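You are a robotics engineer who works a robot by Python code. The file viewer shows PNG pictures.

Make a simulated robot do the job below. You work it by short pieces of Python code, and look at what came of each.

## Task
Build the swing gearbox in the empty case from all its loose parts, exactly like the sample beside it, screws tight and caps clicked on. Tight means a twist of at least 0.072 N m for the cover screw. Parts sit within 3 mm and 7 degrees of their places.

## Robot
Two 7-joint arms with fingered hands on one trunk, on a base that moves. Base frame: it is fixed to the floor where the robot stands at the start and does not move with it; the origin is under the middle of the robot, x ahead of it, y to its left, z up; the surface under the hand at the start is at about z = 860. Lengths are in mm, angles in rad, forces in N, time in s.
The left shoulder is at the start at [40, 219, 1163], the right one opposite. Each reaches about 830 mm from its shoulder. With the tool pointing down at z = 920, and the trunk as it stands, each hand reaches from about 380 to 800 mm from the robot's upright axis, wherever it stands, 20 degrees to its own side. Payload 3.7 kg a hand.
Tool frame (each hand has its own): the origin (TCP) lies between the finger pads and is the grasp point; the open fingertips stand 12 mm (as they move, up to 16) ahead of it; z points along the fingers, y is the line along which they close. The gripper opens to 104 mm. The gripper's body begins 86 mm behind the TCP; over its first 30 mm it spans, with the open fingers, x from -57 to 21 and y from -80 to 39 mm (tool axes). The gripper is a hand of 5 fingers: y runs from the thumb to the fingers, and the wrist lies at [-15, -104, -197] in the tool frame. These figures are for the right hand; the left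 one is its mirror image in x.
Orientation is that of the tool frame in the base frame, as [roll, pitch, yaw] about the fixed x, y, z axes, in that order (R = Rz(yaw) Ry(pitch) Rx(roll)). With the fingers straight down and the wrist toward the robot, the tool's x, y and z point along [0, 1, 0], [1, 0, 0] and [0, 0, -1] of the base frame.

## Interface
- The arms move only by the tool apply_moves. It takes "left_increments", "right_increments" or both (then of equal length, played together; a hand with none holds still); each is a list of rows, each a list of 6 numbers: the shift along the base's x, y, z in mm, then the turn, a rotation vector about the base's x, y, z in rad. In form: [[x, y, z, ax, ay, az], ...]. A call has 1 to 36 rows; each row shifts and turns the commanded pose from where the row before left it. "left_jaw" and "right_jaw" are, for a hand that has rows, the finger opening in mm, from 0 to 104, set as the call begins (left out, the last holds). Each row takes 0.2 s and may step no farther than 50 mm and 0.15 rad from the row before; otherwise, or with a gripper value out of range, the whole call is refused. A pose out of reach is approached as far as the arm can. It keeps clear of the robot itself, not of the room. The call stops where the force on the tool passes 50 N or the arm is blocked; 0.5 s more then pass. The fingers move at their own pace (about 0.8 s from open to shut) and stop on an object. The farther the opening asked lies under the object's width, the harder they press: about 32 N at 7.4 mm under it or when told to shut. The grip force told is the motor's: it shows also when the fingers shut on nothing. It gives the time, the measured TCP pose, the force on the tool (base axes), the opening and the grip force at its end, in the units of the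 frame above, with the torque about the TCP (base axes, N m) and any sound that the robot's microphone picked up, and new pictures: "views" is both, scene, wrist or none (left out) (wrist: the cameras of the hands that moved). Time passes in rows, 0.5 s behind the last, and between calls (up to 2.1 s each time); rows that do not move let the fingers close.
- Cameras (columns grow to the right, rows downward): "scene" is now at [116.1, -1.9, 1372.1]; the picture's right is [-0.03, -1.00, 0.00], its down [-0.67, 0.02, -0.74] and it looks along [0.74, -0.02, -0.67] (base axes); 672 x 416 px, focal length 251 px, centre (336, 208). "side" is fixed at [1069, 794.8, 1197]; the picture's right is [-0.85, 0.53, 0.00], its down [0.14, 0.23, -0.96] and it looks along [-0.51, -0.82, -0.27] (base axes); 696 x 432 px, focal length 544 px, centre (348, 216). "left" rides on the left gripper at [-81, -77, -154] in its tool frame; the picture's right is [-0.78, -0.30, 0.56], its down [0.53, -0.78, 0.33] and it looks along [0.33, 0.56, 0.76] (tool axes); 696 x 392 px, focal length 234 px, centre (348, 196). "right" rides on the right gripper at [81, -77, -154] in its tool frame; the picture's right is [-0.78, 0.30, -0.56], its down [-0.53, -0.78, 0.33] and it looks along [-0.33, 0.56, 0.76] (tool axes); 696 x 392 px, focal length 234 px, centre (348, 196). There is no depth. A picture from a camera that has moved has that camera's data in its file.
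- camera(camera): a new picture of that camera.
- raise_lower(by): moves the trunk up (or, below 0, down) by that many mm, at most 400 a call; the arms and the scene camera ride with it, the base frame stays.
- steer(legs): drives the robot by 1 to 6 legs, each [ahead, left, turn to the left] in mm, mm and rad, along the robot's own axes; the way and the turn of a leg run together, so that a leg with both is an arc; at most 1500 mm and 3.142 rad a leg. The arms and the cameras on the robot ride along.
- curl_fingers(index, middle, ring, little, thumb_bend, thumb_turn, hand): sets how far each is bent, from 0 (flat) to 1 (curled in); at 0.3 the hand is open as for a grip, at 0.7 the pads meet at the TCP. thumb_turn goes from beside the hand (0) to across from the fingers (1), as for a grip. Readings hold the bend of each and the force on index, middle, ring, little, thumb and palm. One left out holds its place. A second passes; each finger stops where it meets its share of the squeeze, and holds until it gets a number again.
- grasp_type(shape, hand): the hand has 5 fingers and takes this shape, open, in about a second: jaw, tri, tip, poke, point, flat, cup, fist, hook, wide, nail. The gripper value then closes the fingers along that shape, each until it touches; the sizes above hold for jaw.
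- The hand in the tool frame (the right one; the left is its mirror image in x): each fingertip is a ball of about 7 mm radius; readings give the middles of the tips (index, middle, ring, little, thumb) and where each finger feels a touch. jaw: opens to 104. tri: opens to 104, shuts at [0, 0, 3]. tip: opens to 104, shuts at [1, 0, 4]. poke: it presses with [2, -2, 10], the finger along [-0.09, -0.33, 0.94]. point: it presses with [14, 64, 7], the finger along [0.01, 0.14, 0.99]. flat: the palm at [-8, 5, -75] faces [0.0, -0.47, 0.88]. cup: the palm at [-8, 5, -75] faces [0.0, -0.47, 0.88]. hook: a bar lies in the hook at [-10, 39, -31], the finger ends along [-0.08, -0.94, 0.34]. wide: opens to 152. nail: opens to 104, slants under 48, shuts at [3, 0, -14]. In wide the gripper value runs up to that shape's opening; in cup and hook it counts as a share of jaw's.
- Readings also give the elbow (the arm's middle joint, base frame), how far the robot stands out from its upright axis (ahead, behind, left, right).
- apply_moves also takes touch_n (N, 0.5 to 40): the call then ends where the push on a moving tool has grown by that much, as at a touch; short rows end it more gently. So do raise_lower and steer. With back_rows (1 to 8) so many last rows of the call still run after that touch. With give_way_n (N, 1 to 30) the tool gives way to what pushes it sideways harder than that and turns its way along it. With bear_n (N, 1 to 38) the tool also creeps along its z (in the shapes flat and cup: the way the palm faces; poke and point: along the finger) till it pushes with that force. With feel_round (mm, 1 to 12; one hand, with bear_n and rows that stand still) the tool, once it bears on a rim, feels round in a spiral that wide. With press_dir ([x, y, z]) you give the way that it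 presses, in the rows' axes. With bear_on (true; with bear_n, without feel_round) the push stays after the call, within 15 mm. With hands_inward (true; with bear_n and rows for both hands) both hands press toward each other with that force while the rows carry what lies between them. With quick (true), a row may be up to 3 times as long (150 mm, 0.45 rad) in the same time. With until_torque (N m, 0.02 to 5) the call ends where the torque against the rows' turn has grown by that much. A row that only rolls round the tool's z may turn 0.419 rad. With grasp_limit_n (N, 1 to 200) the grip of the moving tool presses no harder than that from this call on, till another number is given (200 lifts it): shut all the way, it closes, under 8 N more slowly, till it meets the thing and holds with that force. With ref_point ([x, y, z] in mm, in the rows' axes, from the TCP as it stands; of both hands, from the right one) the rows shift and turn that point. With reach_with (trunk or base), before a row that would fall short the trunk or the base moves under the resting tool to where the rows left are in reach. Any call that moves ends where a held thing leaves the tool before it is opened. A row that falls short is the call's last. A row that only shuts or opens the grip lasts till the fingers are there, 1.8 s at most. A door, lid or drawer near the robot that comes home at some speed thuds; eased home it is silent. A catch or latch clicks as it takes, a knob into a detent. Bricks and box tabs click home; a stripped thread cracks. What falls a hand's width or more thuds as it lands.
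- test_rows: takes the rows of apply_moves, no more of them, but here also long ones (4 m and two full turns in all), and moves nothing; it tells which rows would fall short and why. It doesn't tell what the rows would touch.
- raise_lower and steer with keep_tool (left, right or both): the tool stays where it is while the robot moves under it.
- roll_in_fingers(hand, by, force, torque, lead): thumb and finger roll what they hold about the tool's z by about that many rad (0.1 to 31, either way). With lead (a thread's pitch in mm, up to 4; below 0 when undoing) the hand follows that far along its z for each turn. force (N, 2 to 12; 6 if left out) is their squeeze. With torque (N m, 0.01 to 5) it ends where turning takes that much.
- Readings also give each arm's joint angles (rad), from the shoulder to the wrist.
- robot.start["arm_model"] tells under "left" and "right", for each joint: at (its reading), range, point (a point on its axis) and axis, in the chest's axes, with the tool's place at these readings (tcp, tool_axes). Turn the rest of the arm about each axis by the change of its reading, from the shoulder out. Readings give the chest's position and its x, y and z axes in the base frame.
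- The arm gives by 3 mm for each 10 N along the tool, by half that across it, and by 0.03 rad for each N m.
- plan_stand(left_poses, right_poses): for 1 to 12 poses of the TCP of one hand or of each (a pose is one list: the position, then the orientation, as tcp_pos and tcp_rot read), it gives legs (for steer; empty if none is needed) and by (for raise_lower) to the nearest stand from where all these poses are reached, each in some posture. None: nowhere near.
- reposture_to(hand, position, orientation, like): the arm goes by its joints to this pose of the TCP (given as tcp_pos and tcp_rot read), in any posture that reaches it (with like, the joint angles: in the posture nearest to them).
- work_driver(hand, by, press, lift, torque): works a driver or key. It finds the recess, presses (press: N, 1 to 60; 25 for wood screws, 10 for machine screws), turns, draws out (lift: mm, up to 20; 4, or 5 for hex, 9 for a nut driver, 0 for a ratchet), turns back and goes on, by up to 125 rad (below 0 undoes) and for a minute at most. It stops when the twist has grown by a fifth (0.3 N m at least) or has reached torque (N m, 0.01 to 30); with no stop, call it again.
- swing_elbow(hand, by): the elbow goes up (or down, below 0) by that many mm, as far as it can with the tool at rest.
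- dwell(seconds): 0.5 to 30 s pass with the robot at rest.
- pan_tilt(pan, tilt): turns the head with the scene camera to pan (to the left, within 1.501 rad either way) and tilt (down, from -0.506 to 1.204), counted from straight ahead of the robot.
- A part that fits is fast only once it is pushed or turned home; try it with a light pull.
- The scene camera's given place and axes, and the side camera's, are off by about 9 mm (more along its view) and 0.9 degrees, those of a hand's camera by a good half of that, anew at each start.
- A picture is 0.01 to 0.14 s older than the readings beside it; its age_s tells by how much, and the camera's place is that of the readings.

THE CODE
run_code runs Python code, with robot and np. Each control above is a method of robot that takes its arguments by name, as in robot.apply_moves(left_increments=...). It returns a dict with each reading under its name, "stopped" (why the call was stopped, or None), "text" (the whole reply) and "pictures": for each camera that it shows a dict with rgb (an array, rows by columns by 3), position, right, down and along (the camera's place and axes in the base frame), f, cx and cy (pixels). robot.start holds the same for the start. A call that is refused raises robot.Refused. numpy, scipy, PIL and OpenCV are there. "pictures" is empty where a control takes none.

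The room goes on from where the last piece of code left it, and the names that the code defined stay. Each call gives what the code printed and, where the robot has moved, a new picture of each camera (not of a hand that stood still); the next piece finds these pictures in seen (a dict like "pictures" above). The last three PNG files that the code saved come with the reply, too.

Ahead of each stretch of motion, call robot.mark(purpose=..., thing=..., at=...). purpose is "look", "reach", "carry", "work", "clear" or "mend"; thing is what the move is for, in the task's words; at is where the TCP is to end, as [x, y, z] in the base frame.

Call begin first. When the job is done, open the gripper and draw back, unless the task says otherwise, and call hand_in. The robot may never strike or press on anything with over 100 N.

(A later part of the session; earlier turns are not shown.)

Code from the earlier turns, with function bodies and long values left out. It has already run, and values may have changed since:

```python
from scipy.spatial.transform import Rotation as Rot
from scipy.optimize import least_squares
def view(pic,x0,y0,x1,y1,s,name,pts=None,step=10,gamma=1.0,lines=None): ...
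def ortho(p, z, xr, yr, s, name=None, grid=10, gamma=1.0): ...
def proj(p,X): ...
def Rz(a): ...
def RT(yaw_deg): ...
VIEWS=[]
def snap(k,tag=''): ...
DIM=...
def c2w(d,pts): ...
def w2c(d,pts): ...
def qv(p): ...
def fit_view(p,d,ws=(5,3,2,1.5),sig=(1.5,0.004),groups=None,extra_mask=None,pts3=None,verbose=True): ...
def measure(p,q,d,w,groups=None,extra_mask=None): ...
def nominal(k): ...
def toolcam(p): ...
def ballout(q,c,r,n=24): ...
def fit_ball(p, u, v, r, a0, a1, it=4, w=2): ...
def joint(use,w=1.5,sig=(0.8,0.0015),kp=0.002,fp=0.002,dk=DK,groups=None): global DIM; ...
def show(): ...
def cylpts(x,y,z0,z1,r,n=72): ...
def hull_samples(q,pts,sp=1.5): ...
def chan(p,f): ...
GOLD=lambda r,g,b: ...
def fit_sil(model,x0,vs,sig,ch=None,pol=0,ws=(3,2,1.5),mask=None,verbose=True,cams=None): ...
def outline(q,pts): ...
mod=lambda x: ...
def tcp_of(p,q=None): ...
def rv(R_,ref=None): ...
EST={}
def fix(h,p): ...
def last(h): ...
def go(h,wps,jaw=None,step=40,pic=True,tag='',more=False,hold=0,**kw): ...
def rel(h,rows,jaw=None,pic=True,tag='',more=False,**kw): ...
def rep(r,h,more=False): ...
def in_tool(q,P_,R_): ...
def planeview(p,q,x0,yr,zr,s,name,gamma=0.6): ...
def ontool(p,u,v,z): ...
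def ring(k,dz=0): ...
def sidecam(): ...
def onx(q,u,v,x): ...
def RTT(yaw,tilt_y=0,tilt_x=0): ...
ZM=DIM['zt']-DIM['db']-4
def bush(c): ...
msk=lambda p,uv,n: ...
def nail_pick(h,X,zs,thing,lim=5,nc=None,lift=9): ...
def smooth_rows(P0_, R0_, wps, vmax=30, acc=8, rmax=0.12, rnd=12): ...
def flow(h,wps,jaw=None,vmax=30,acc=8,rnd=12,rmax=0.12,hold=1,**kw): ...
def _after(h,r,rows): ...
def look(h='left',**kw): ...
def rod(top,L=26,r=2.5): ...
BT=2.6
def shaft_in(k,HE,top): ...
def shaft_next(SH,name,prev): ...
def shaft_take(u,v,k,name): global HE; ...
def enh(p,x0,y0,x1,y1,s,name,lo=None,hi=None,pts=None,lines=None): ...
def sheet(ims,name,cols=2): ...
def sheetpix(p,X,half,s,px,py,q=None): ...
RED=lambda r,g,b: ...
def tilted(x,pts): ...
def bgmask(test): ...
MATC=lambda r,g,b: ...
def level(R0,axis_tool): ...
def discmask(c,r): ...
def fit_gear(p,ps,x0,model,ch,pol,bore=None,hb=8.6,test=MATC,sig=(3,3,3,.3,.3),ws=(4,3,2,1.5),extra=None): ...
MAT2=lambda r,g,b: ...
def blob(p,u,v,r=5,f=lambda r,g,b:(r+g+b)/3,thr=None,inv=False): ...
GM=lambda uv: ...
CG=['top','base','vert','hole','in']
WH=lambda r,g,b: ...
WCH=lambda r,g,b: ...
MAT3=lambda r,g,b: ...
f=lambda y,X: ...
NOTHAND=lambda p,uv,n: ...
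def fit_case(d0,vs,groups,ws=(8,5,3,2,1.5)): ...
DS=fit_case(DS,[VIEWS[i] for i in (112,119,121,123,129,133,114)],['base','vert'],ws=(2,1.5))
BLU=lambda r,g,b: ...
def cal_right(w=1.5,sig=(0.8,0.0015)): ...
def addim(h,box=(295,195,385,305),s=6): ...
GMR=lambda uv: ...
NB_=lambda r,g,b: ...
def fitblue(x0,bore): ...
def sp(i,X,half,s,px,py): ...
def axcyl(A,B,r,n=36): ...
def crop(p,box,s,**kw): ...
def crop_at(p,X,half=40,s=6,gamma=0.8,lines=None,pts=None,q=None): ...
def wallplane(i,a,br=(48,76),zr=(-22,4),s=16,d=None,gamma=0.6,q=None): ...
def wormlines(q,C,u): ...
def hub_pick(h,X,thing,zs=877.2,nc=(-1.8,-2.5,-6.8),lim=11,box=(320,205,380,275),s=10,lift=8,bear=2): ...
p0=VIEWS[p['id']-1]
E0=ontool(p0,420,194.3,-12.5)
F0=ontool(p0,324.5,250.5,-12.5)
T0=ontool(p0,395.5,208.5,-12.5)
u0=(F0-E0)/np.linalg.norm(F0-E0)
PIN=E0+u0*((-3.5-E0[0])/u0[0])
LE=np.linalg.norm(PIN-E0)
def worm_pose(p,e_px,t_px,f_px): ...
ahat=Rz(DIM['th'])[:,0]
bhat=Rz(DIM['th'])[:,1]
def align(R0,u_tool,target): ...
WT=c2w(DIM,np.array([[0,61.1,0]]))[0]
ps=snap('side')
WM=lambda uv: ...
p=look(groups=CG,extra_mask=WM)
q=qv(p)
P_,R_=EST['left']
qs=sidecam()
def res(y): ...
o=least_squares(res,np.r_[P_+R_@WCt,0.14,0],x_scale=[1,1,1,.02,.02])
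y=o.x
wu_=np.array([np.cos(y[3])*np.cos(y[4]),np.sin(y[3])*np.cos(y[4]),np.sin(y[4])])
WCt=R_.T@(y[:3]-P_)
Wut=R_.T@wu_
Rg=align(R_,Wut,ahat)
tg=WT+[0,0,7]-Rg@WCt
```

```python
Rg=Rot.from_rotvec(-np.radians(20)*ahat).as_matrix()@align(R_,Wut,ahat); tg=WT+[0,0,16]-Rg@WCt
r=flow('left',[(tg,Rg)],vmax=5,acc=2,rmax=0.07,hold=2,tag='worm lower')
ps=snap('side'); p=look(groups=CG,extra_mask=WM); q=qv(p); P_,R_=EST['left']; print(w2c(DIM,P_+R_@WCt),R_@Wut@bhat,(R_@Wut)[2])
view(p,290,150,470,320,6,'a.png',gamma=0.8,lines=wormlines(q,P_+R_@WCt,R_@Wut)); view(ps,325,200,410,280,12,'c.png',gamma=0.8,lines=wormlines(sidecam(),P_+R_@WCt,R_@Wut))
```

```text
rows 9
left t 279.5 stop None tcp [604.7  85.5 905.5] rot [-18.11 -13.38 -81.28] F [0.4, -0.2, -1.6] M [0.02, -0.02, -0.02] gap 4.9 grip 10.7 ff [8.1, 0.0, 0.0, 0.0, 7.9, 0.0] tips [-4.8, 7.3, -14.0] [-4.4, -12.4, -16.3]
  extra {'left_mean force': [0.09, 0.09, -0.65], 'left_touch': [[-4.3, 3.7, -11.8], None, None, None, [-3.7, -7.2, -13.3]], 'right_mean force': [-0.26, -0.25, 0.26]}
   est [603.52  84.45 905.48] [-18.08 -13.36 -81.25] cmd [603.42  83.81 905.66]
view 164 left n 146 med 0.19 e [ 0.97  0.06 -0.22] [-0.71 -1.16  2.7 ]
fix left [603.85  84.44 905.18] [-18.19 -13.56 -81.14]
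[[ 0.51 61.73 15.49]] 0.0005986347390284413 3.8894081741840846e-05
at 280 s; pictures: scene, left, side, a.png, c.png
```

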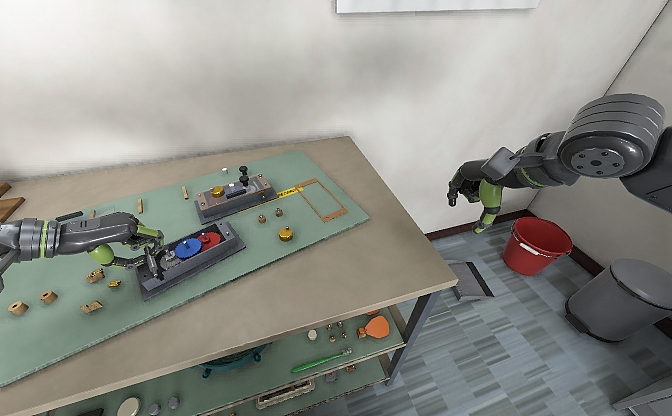

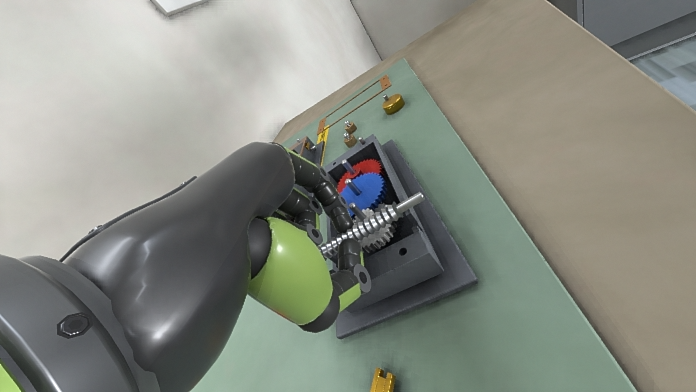

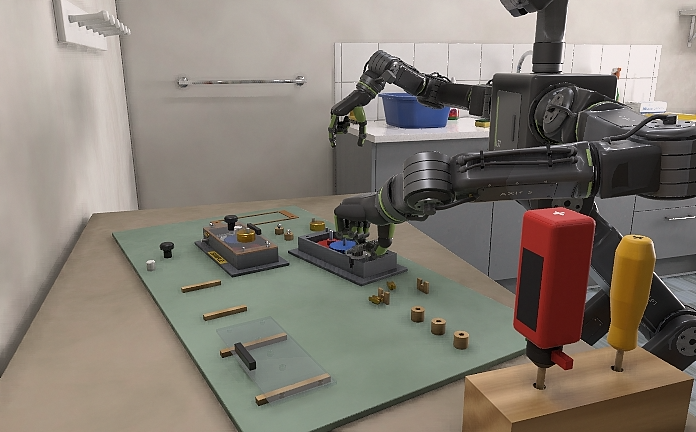

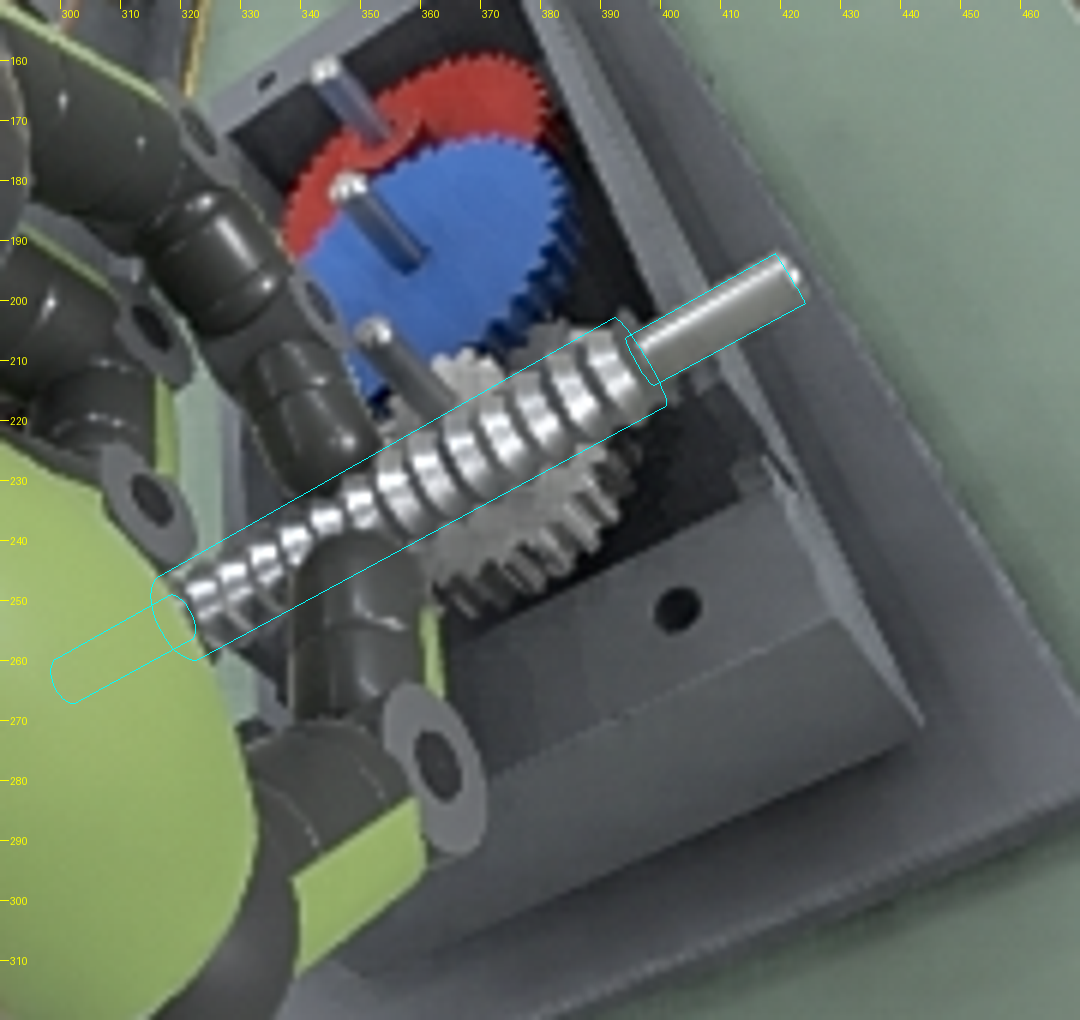

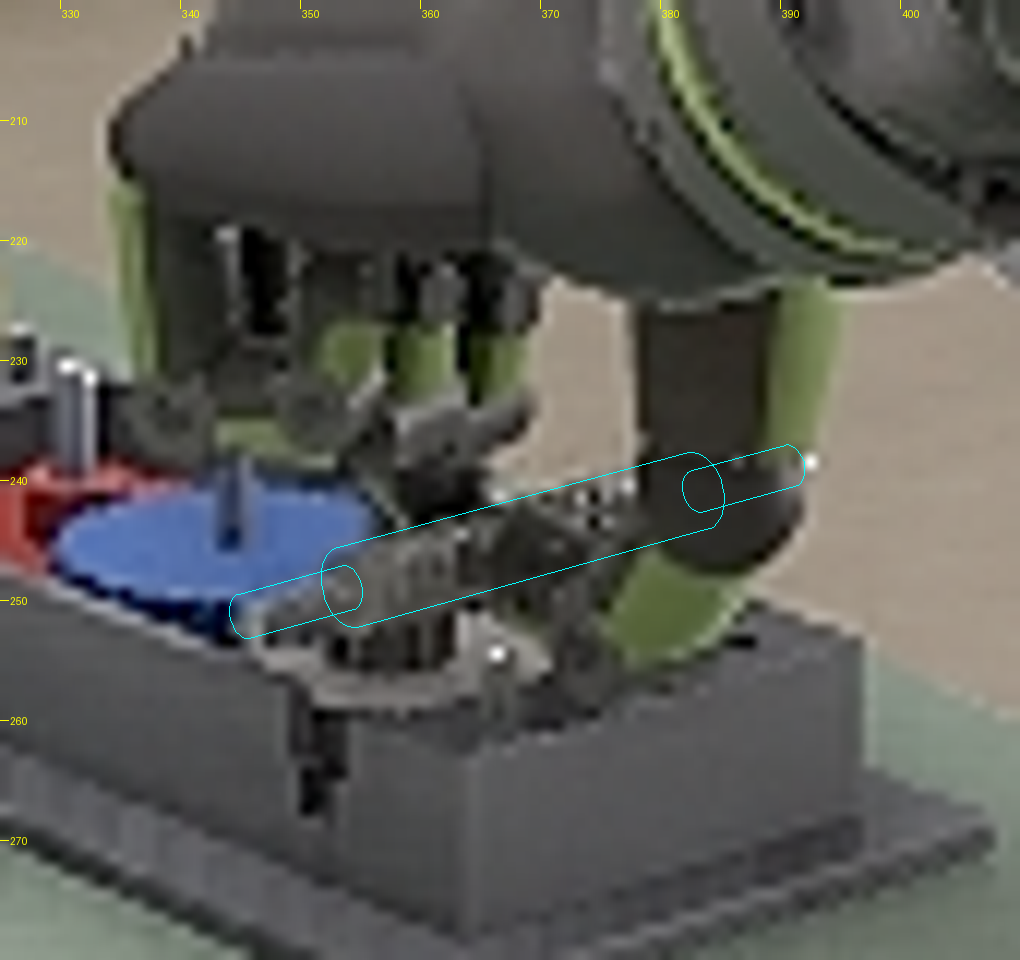

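```python
d=-0.2*ahat-0.9*bhat+[0,0,-3.2]
r=rel('left',[[d[0],d[1],-1.7],[0,0,-1.5],[0,0,0]],touch_n=1.5,pic=False)
P_,R_=EST['left']
robot.mark(purpose='clear',thing='worm',at=(P_+[0,10,40]).round().tolist())
rows=[[0]*6]*3+smooth_rows(P_,R_,[(P_+[0,0,18],None),(P_+[0,12,45],RT(-65))],vmax=14,acc=5,rmax=0.12)+[[0]*6]
r=rel('left',rows,jaw=21,grasp_limit_n=20,tag='worm released')
ps=snap('side'); p=look(groups=CG); q=qv(p); WH_=WT+[0,0,-14.2]
u,v=proj(q,WH_)[0].astype(int); view(p,u-75,v-65,u+75,v+65,7,'a.png',gamma=0.8,lines=wormlines(q,WH_,ahat)); view(ps,325,220,410,290,12,'c.png',gamma=0.8,lines=wormlines(sidecam(),WH_,ahat)[1:2])
```

```text
left t 280.3 stop None tcp [602.3  83.8 902.2] rot [-18.11 -13.38 -81.28] F [0.6, -0.5, -1.2] M [0.01, 0.0, 0.03] gap 4.6 grip 11.1 ff [8.9, 0.0, 0.0, 0.0, 9.0, 0.1] tips [-5.8, 6.2, -14.0] [-4.6, -13.2, -14.9]
  extra {'left_touch': [[-3.5, 2.5, -10.4], None, None, None, [-3.4, -6.9, -13.4]]}
   est [603.04  83.66 902.09] [-18.15 -13.47 -81.21] cmd [603.78  83.52 901.98]
left t 283.7 stop None tcp [602.3  96.  948.8] rot [  0.24   0.03 -65.08] F [0.8, 0.2, 0.2] M [-0.02, -0.01, -0.03] gap 21.3 grip 0.1 ff [0.0, 0.0, 0.1, 0.1, 0.0, 0.2] tips [-2.5, 17.7, -13.5] [-2.6, -17.0, -15.4]
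   est [602.91  95.41 948.17] [  0.15   0.08 -65.03] cmd [603.04  95.66 947.09]
view 166 left n 208 med 0.18 e [ 0.27  0.71 -0.43] [-0.67 -0.58 -0.72]
fix left [603.68  95.02 948.63] [  0.23   0.2  -65.06]
at 284 s; pictures: scene, left, side, a.png, c.png
```

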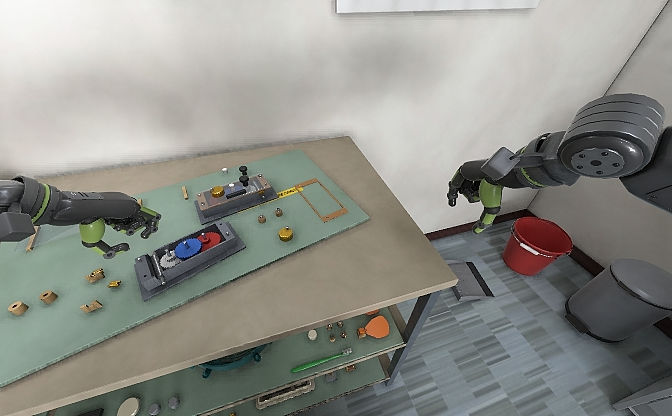

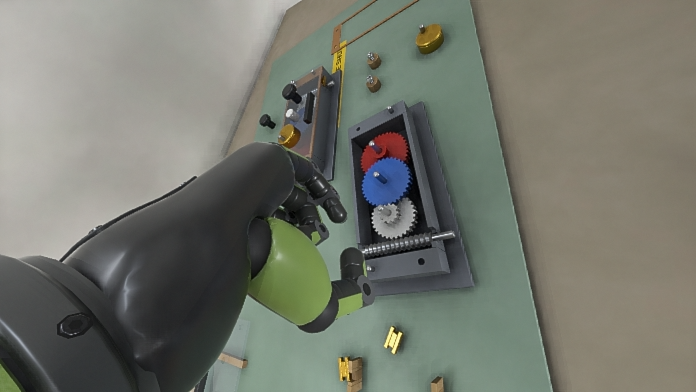

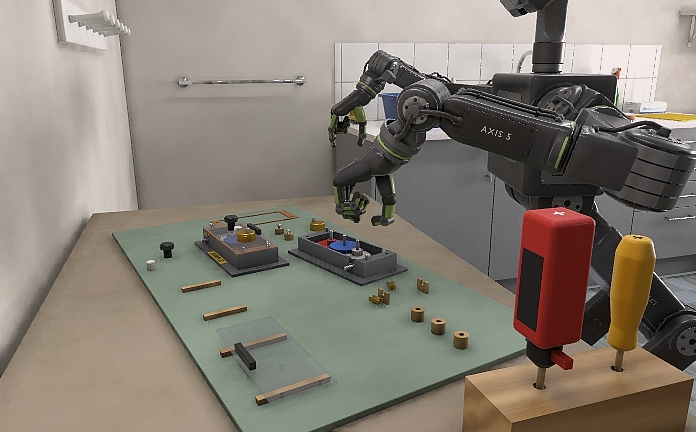

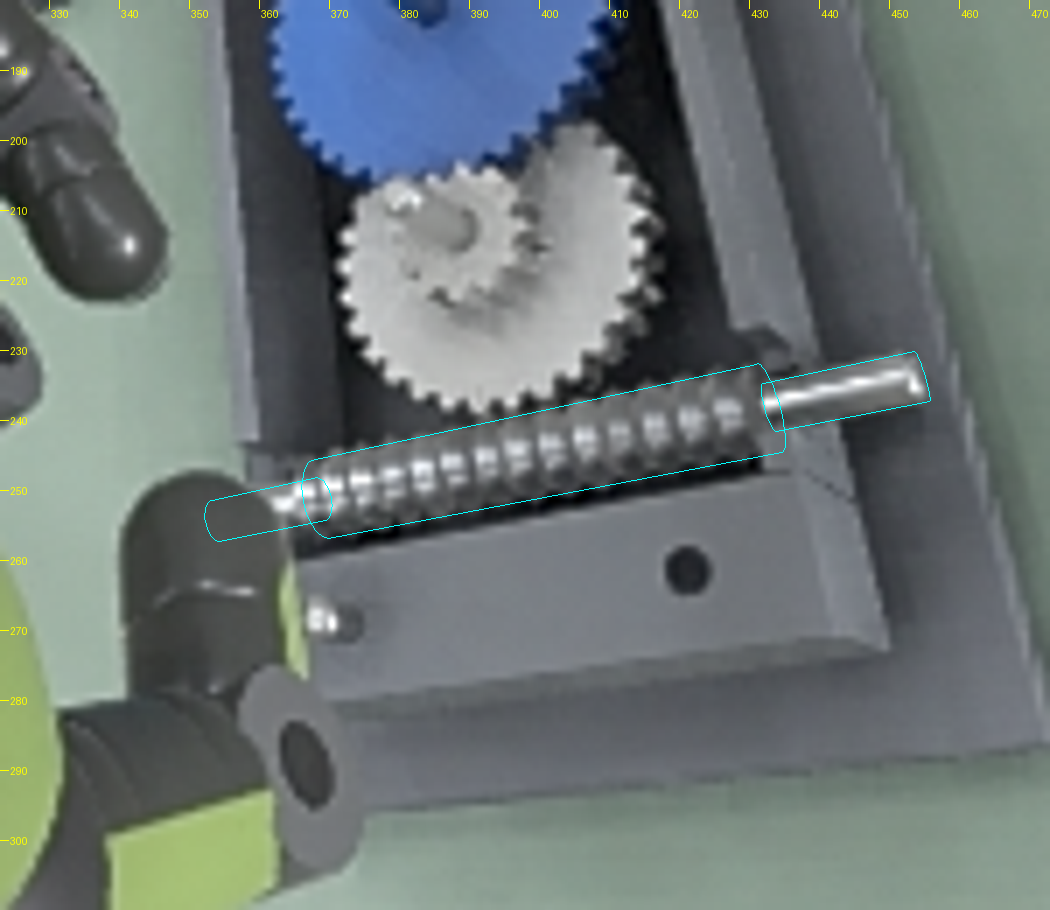

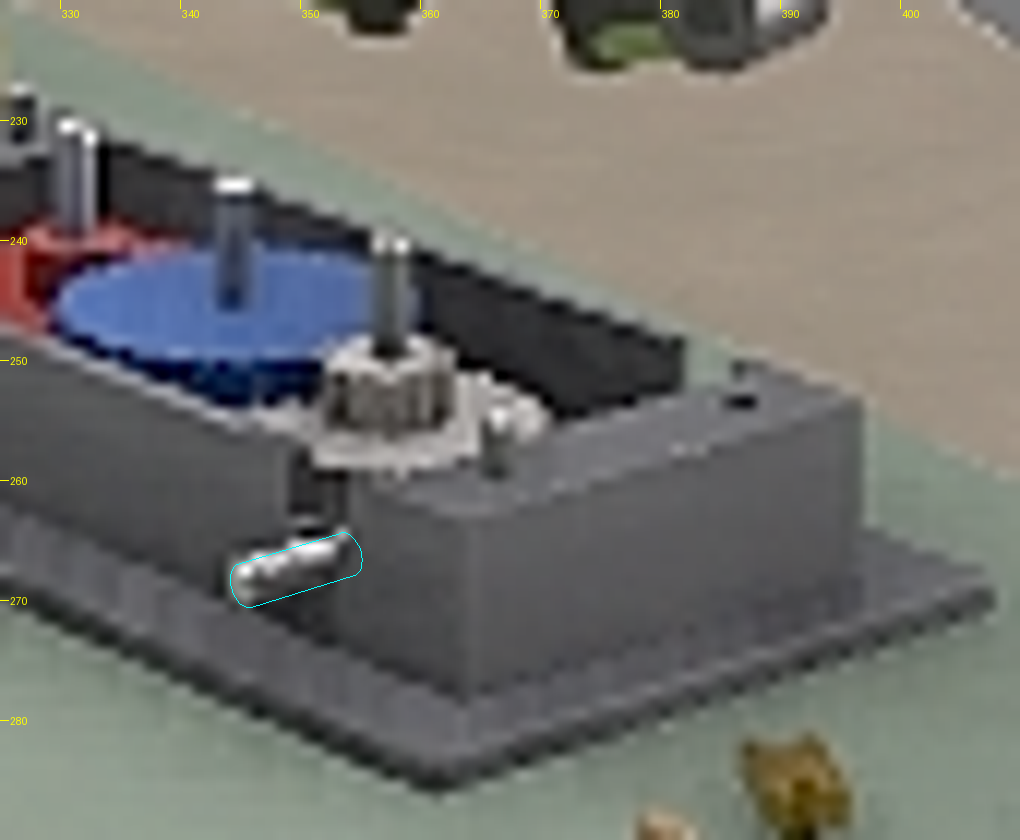

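```python
def box(cx,cy,yaw,L,W,z0,z1):
    P=np.array([[sx*L/2,sy*W/2,z] for sx in(-1,1) for sy in(-1,1) for z in(z0,z1)]); return P@Rz(yaw).T+[cx,cy,0]
ims=[ortho(qv(VIEWS[i]),879.5,(585,675),(145,225),5.2,gamma=0.9) for i in (80,81,110,162,166,150)]
sheet(ims,'a.png',3)
```

```text
at 284 s; pictures: a.png
```

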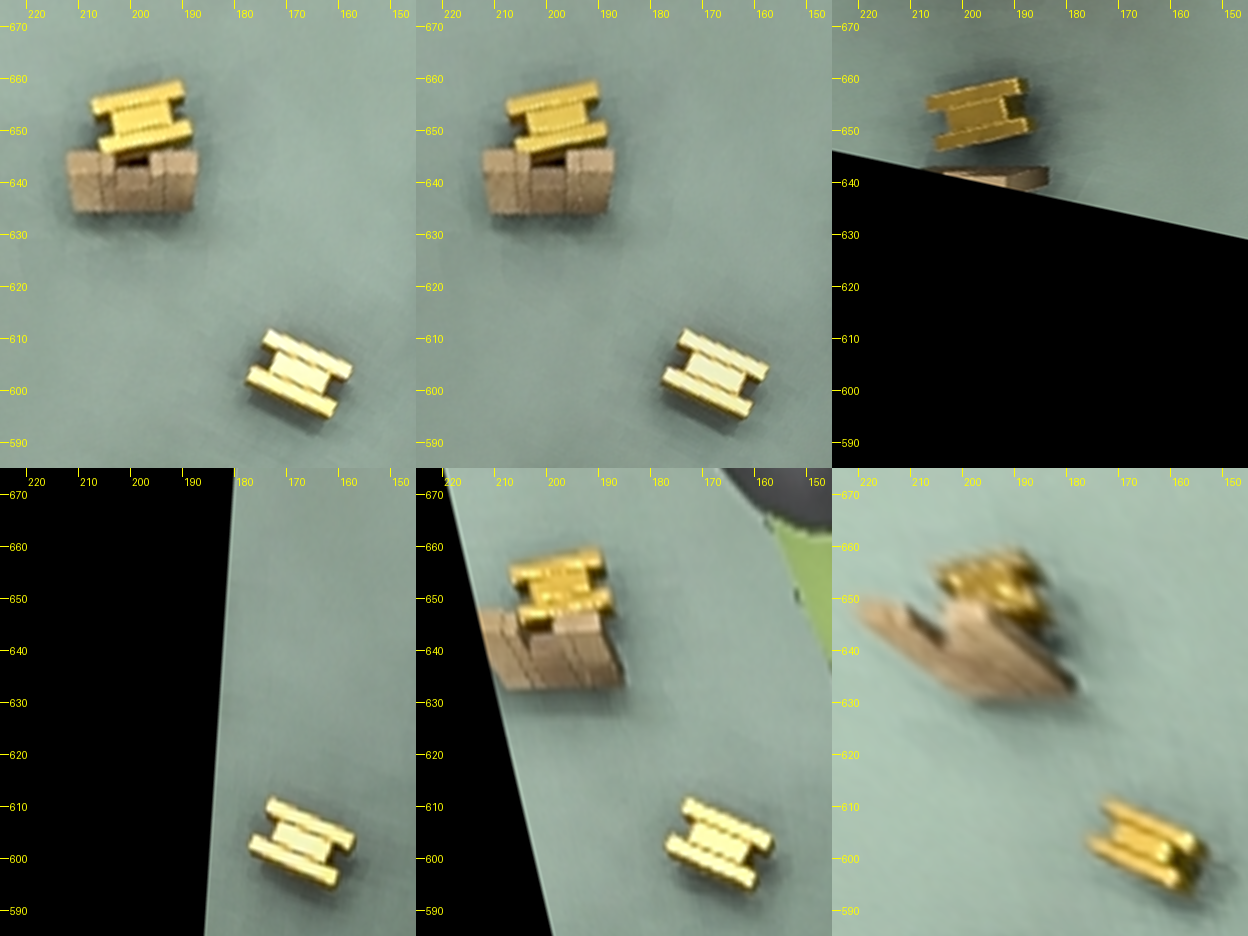

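```python
WOOD=lambda r,g,b:2*(r-g)
vs=[VIEWS[i] for i in (80,81,92,166,150,148)]
K1=fit_sil(lambda x:np.vstack([box(x[0],x[1],x[2],x[4],x[5],x[3]-5,x[3]),box(x[0],x[1],x[2],11,4.4,ZM,x[3])]),[603.2,167,np.radians(66),879.5,18,9.8],vs+[VIEWS[162],VIEWS[164]],[2,2,.2,2,1,1],ch=GOLD,pol=-1); print(np.degrees(K1[2]))
K2=fit_sil(lambda x:np.vstack([box(x[0],x[1],x[2],K1[4],K1[5],K1[3]-5,K1[3])]),[652.5,197.5,np.radians(100)],[VIEWS[i] for i in (80,81,92,110,107,166)],[2,2,.2],ch=lambda r,g,b:(g-b),pol=-1); print(np.degrees(K2[2]))
vs=[VIEWS[i] for i in (80,81,92,150,148,139)]+[VIEWS[153]]; cams=[qv(v) for v in vs[:-1]]+[sidecam()]
HB=fit_sil(lambda x:box(x[0],x[1],np.pi/2,x[2],x[3],ZM,x[4]),[572,199,24,4,888],vs,[5,5,3,1,3],ch=WOOD,pol=-1,cams=cams,ws=(6,4,3,2))
HA=fit_sil(lambda x:box(x[0],x[1],np.pi/2,HB[2],HB[3],ZM,HB[4]),[640,199],vs,[5,5],ch=WOOD,pol=-1,cams=cams)
ims=[]
for v,q in zip(vs,cams):
    ims.append(crop_at(v,[610,190,878],90 if v['id'] in(80,81,92) else 45,2.4 if v['id'] in(80,81,92) else 4.8,q=q,lines=[outline(q,box(*HB[:2],np.pi/2,HB[2],HB[3],ZM,HB[4])),outline(q,box(*HA[:2],np.pi/2,HB[2],HB[3],ZM,HB[4])),outline(q,box(*K1[:3],K1[4],K1[5],K1[3]-5,K1[3])),outline(q,box(*K2[:3],K1[4],K1[5],K1[3]-5,K1[3]))]))
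sheet(ims[:2]+ims[3:],'a.png',3)
```

```text
[603.68 167.15   1.17 880.29  16.92   8.71] n 252 med px 0.15
66.9651738530639
[653.13 197.9    1.75] n 269 med px 0.36
100.08149701661397
[568.12 199.82  23.8    4.21 887.23] n 460 med px 0.24
[640.16 199.69] n 341 med px 0.25
at 284 s; pictures: a.png
```

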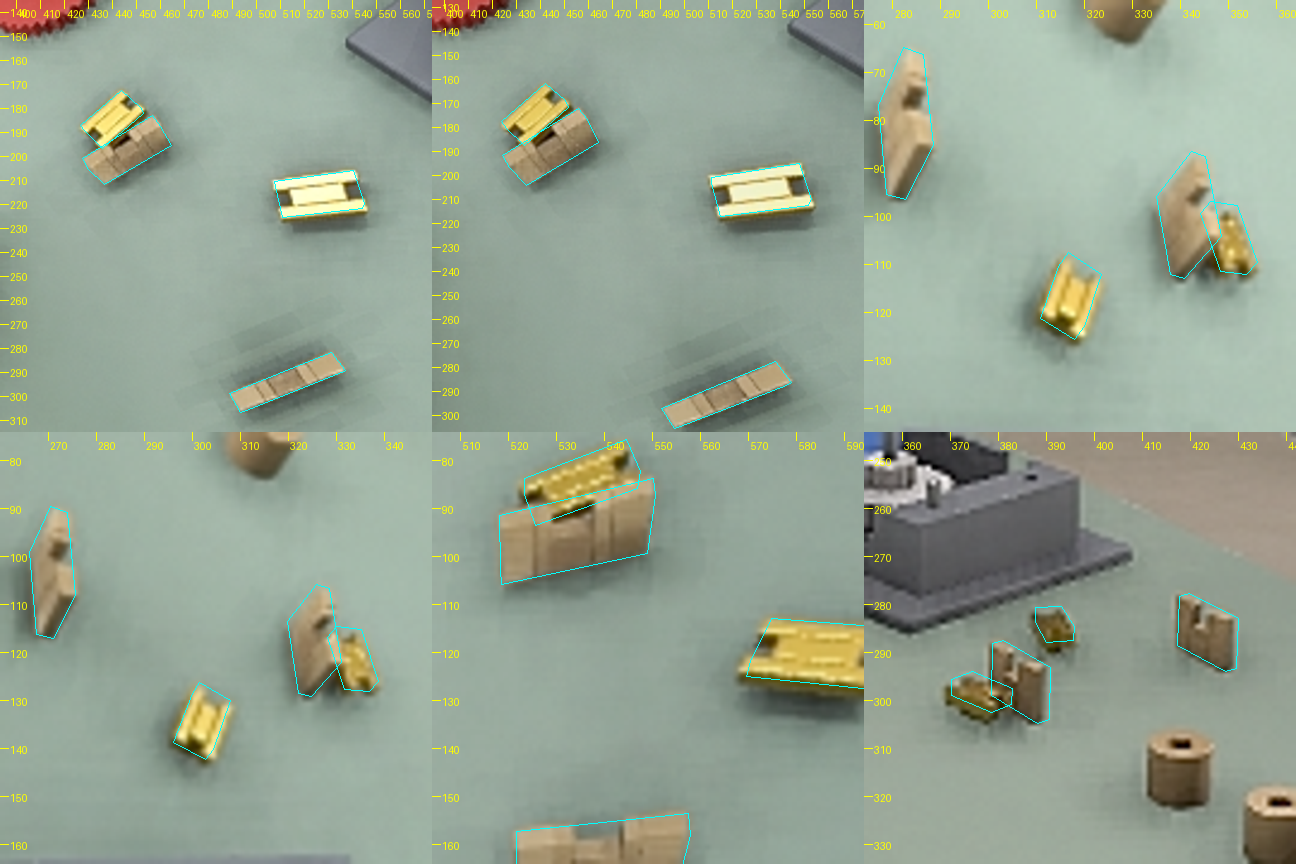

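```python
K2c=np.array([652.8,197.6,879.2]); Rg=RT(-83); NK=np.array([-3.0,-1.3,-6.8]); tg=np.r_[K2c[:2]+[1.0,0],ZM]-Rg@NK
robot.mark(purpose='reach',thing='second keeper',at=tg.round().tolist())
r=flow('left',[(tg+[-4,-8,52],Rg),(tg+[0,0,23],None)],jaw=26,vmax=26,acc=8,rnd=15,hold=2,tag='over keeper2')
p=look(groups=CG); q=qv(p)
def Hlines(q,c,yaw):
    Rr=Rz(yaw); o=np.array([[-9,4.9],[9,4.9],[9,2.3],[5.5,2.3],[5.5,-2.3],[9,-2.3],[9,-4.9],[-9,-4.9],[-9,-2.3],[-5.5,-2.3],[-5.5,2.3],[-9,2.3],[-9,4.9]]); return [proj(q,np.c_[o,0*o[:,0]]@Rr.T+c)]
view(p,320,205,410,295,11,'a.png',gamma=0.8,lines=Hlines(q,K2c,np.radians(100))+[outline(q,box(*HA[:2],np.pi/2,HB[2],HB[3],ZM,HB[4]))])
```

```text
rows 10
left t 285.7 stop None tcp [655.9 197.9 884.7] rot [ -0.2   -0.13 -82.95] F [-0.1, -0.7, -0.2] M [-0.04, 0.0, -0.03] gap 25.9 grip 0.0 ff [0.0, 0.0, 0.0, 0.0, 0.0, 0.0] tips [-2.1, 19.8, -14.4] [-2.2, -20.7, -14.5]
  extra {'left_mean force': [0.14, -0.06, 0.41], 'right_mean force': [0.09, -0.01, 0.05]}
   est [656.25 197.42 885.1 ] [ -0.13  -0.04 -82.93] cmd [656.94 196.68 886.57]
view 168 left n 271 med 0.15 e [1.05 0.19 0.4 ] [-2.91  1.1  -0.51]
fix left [656.55 197.66 884.03] [ -0.42  -0.06 -82.83]
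at 286 s; pictures: scene, left, side, a.png
```

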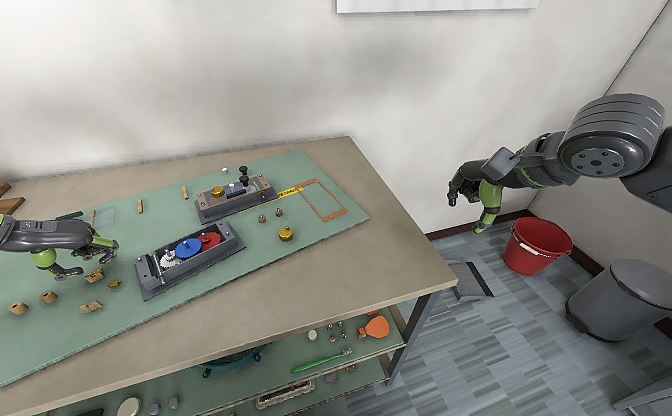

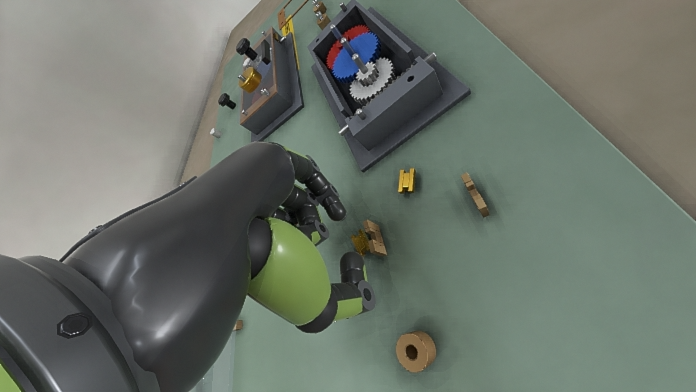

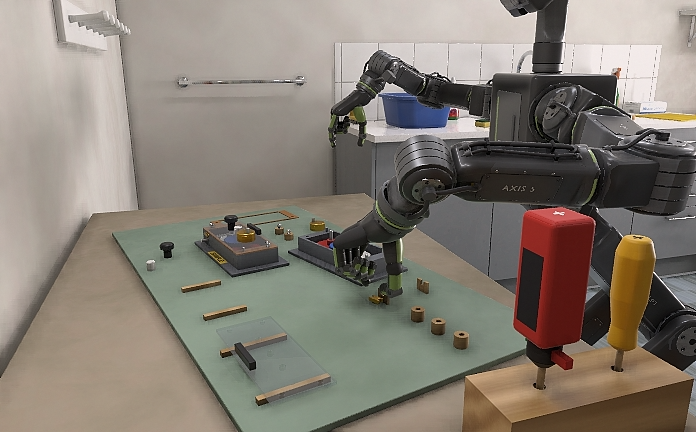

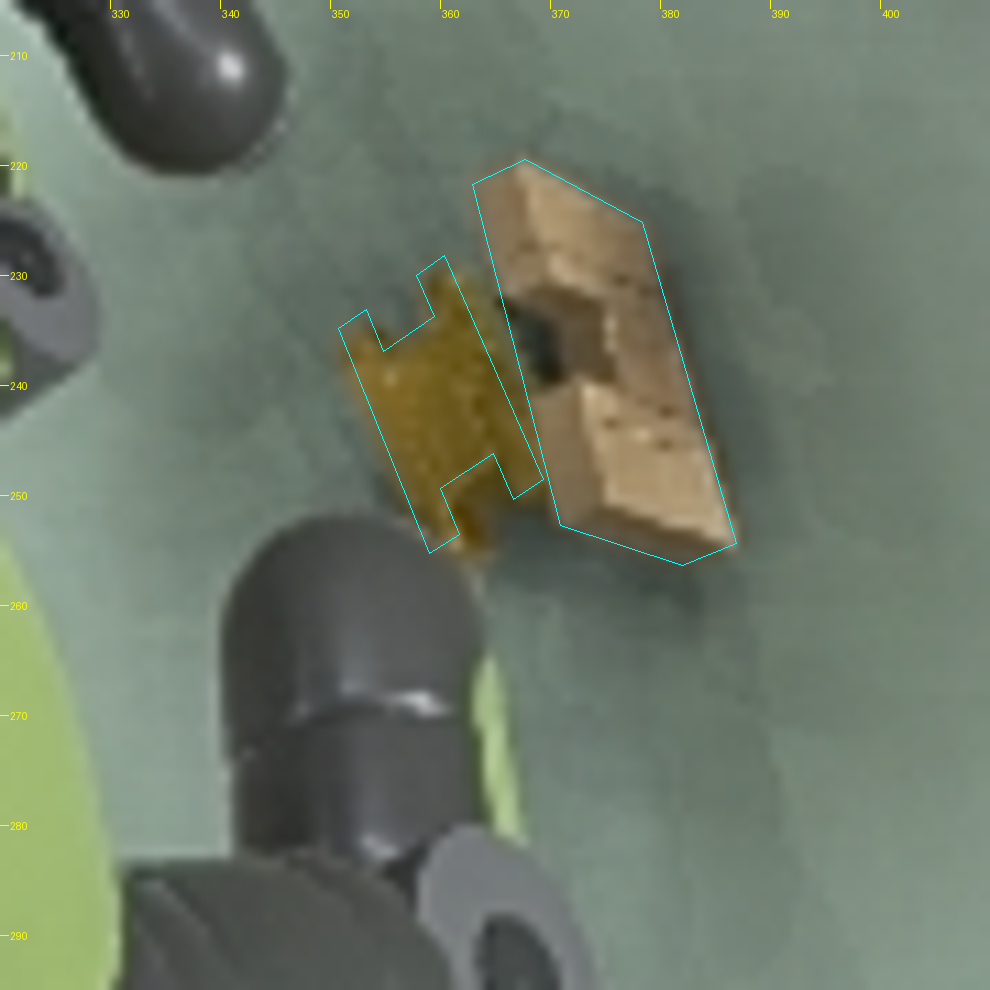

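```python
hub_pick('left',K2c+[0.9,0.4,0],'second keeper',zs=ZM+0.3,nc=(-3.0,-1.3,-6.8),lim=7,box=(315,200,385,275),s=8,lift=6)
```

```text
[653.7 198.  879.2] [  0.26  -0.61 -20.16]
left t 286.6 stop None tcp [655.9 197.8 863.8] rot [ -0.34  -0.   -83.52] F [0.2, -1.3, 0.1] M [0.01, 0.01, -0.01] gap 25.9 grip 0.1 ff [0.1, 0.0, 0.0, 0.0, 0.1, 0.0] tips [-2.1, 19.8, -14.4] [-2.2, -20.7, -14.5]
   est [656.18 197.05 864.79] [ -0.35  -0.01 -83.17] cmd [656.81 197.05 864.36]
left t 289.2 stop None tcp [655.5 197.7 864.8] rot [ -0.2   -0.04 -83.53] F [-1.0, 0.1, 2.4] M [0.05, -0.03, 0.01] gap 11.9 grip 7.5 ff [6.9, 0.0, 0.0, 0.0, 6.8, 0.0] tips [-4.0, 12.8, -14.3] [-1.9, -15.4, -14.9]
  extra {'left_mean force': [-0.53, 0.93, 3.06], 'left_touch': [[-2.7, 7.8, -13.4], None, None, None, [-2.0, -9.8, -11.8]], 'right_mean force': [0.09, -0.18, 0.1]}
   est [655.75 197.4  865.36] [ -0.27   0.02 -83.3 ] cmd [656.18 197.05 864.79]
left t 290.3 stop None tcp [656.6 198.5 869.6] rot [ -0.25   0.   -83.53] F [0.8, 0.2, 0.6] M [0.01, -0.01, 0.02] gap 10.9 grip 6.4 ff [5.9, 0.0, 0.0, 0.0, 5.9, 0.0] tips [-4.0, 12.8, -14.3] [-1.9, -15.4, -14.9]
  extra {'left_touch': [[-3.3, 7.2, -12.8], None, None, None, [-0.3, -10.9, -7.8]]}
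   est [656.1  197.57 870.72] [ -0.25   0.04 -83.36] cmd [655.75 197.4  871.36]
at 290 s; pictures: scene, left, side, a.png
```

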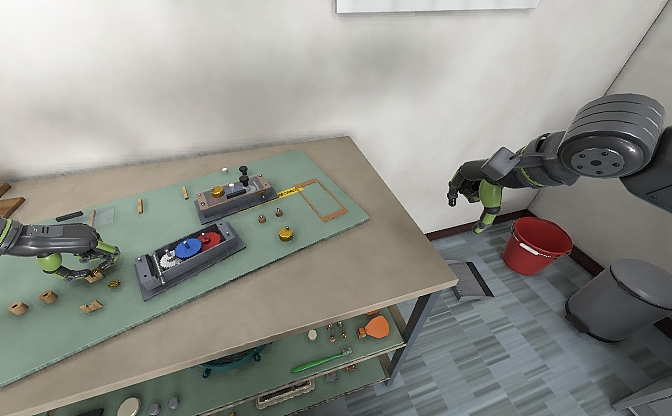

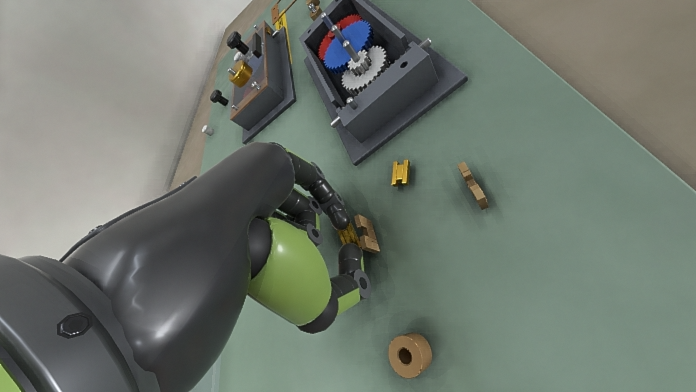

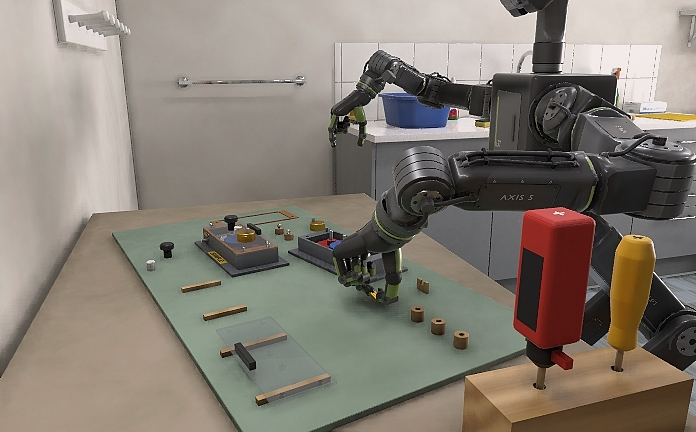

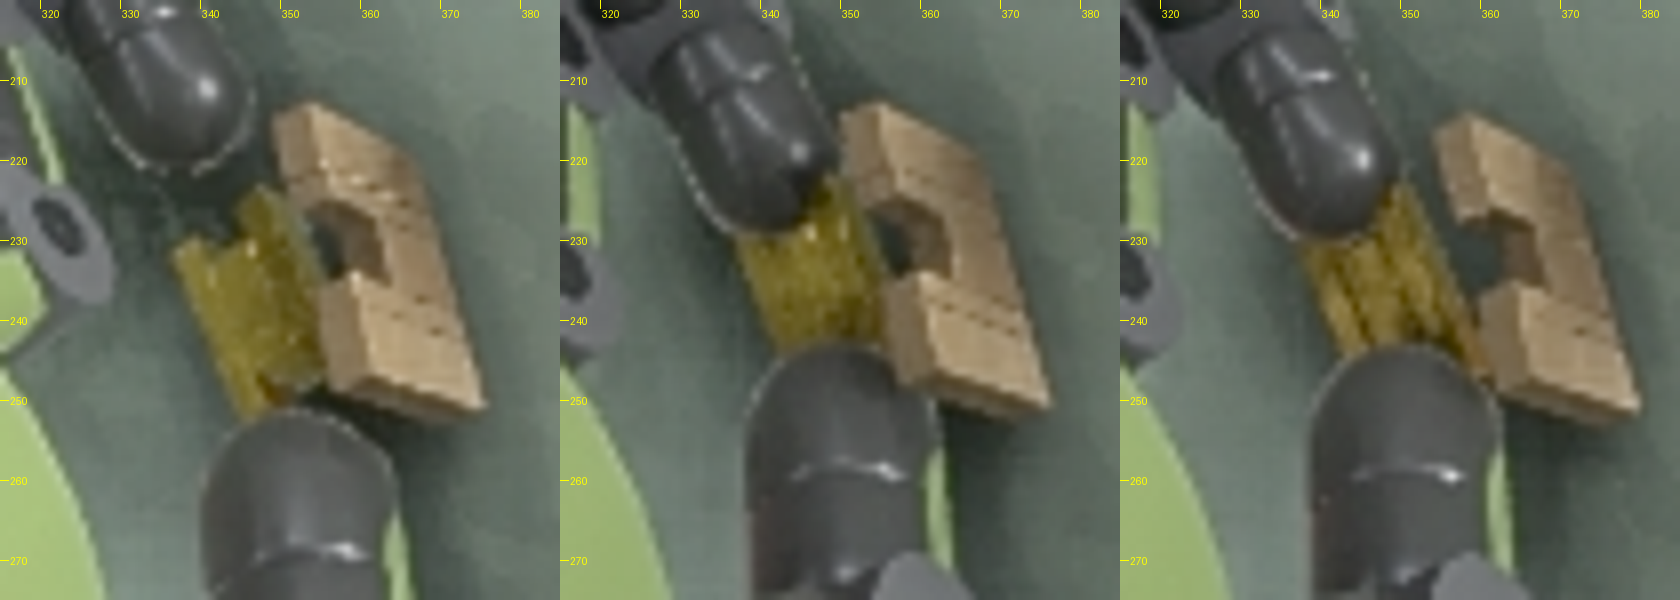

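```python
P_,R_=EST['left']; tg=np.array([692,163,864.6])
robot.mark(purpose='carry',thing='second keeper',at=tg.round().tolist())
r=flow('left',[(P_+[16,-2,1],None),(tg+[0,0,5],None),(tg+[0,0,1.5],None)],vmax=12,acc=4,rnd=6,hold=0,pic=False)
r=rel('left',[[0,0,-1]]*3,touch_n=1.5,tag='keeper set')
p=look(groups=CG); P_,R_=EST['left']; K2c=np.r_[(P_+R_@np.array([-3.2,-1.0,0]))[:2],879.2]; print(K2c)
Rg=RT(8); tg=np.r_[K2c[:2],ZM]-Rg@NK
robot.mark(purpose='reach',thing='second keeper',at=tg.round().tolist())
rows=[[0]*6]*3+[[0,0,4,0,0,0],[0,0,8,0,0,0]]+smooth_rows(P_+[0,0,12],R_,[(P_+[0,0,23],RT(-72)),(tg+[0,0,25],Rg)],vmax=30,acc=10,rmax=0.145)+[[0]*6]
r=rel('left',rows,jaw=25,grasp_limit_n=20,tag='over keeper2 across')
p=look(groups=CG); q=qv(p)
view(p,320,205,410,295,11,'a.png',gamma=0.8,lines=Hlines(q,K2c,np.radians(98)))
```

```text
rows 7
left t 292.0 stop None tcp [692.8 163.9 866.7] rot [ -0.25   0.   -83.53] F [0.2, -0.3, -0.1] M [0.02, -0.02, 0.03] gap 10.9 grip 6.8 ff [7.0, 0.0, 0.1, 0.1, 7.3, 0.1] tips [-4.0, 12.8, -14.3] [-1.9, -15.4, -14.9]
  extra {'left_touch': [[-2.7, 8.2, -12.9], None, None, None, [-1.3, -9.8, -7.7]]}
   est [692.4  163.45 866.4 ] [ -0.25   0.02 -83.44] cmd [692.  163.  866.1]
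left t 293.0 stop stopped in row 2 (left hand): the force on the tool changed by as much as was asked; the commanded pose now lies on the row's line, as far along as the tool got tcp [693.3 163.8 866.3] rot [ -0.25   0.   -83.53] F [-0.6, -0.6, 0.8] M [-0.03, 0.0, 0.02] gap 11.4 grip 7.3 ff [7.8, 0.0, 0.0, 0.1, 7.7, 0.1] tips [-2.6, 12.7, -13.7] [-2.8, -13.3, -15.1]
  extra {'left_touch': [[-2.0, 8.4, -12.6], None, None, None, [1.4, -8.8, -7.2]], 'stopped in row 2 (left hand)': "the force on the tool changed by as much as was asked; the commanded pose now lies on the row's line, as far along as the tool got"}
   est [692.62 163.3  867.49] [ -0.26  -0.   -83.43] cmd [692.4  163.45 863.4 ]
view 172 left n 200 med 0.2 e [ 1.29  0.35 -1.78] [-0.19  0.35  0.25]
fix left [693.2  163.14 866.89] [ -0.3    0.   -83.32]
[689.9  163.76 879.2 ]
left t 297.6 stop None tcp [688.7 167.6 889.6] rot [ 0.24 -0.07  8.15] F [0.4, 0.8, 0.3] M [-0.02, 0.0, 0.02] gap 25.6 grip 0.0 ff [0.1, 0.1, 0.0, 0.1, 0.0, 0.1] tips [-2.0, 20.0, -14.8] [-3.2, -21.3, -15.4]
   est [689.16 166.41 889.27] [ 0.13 -0.02  8.09] cmd [690.77 166.91 888.57]
view 173 left n 65 med 0.16 e [1.26 1.22 0.13] [ 1.16 -0.4  -0.83]
fix left [688.85 165.88 890.13] [ 0.27 -0.01  8.09]
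at 298 s; pictures: scene, left, side, a.png
```

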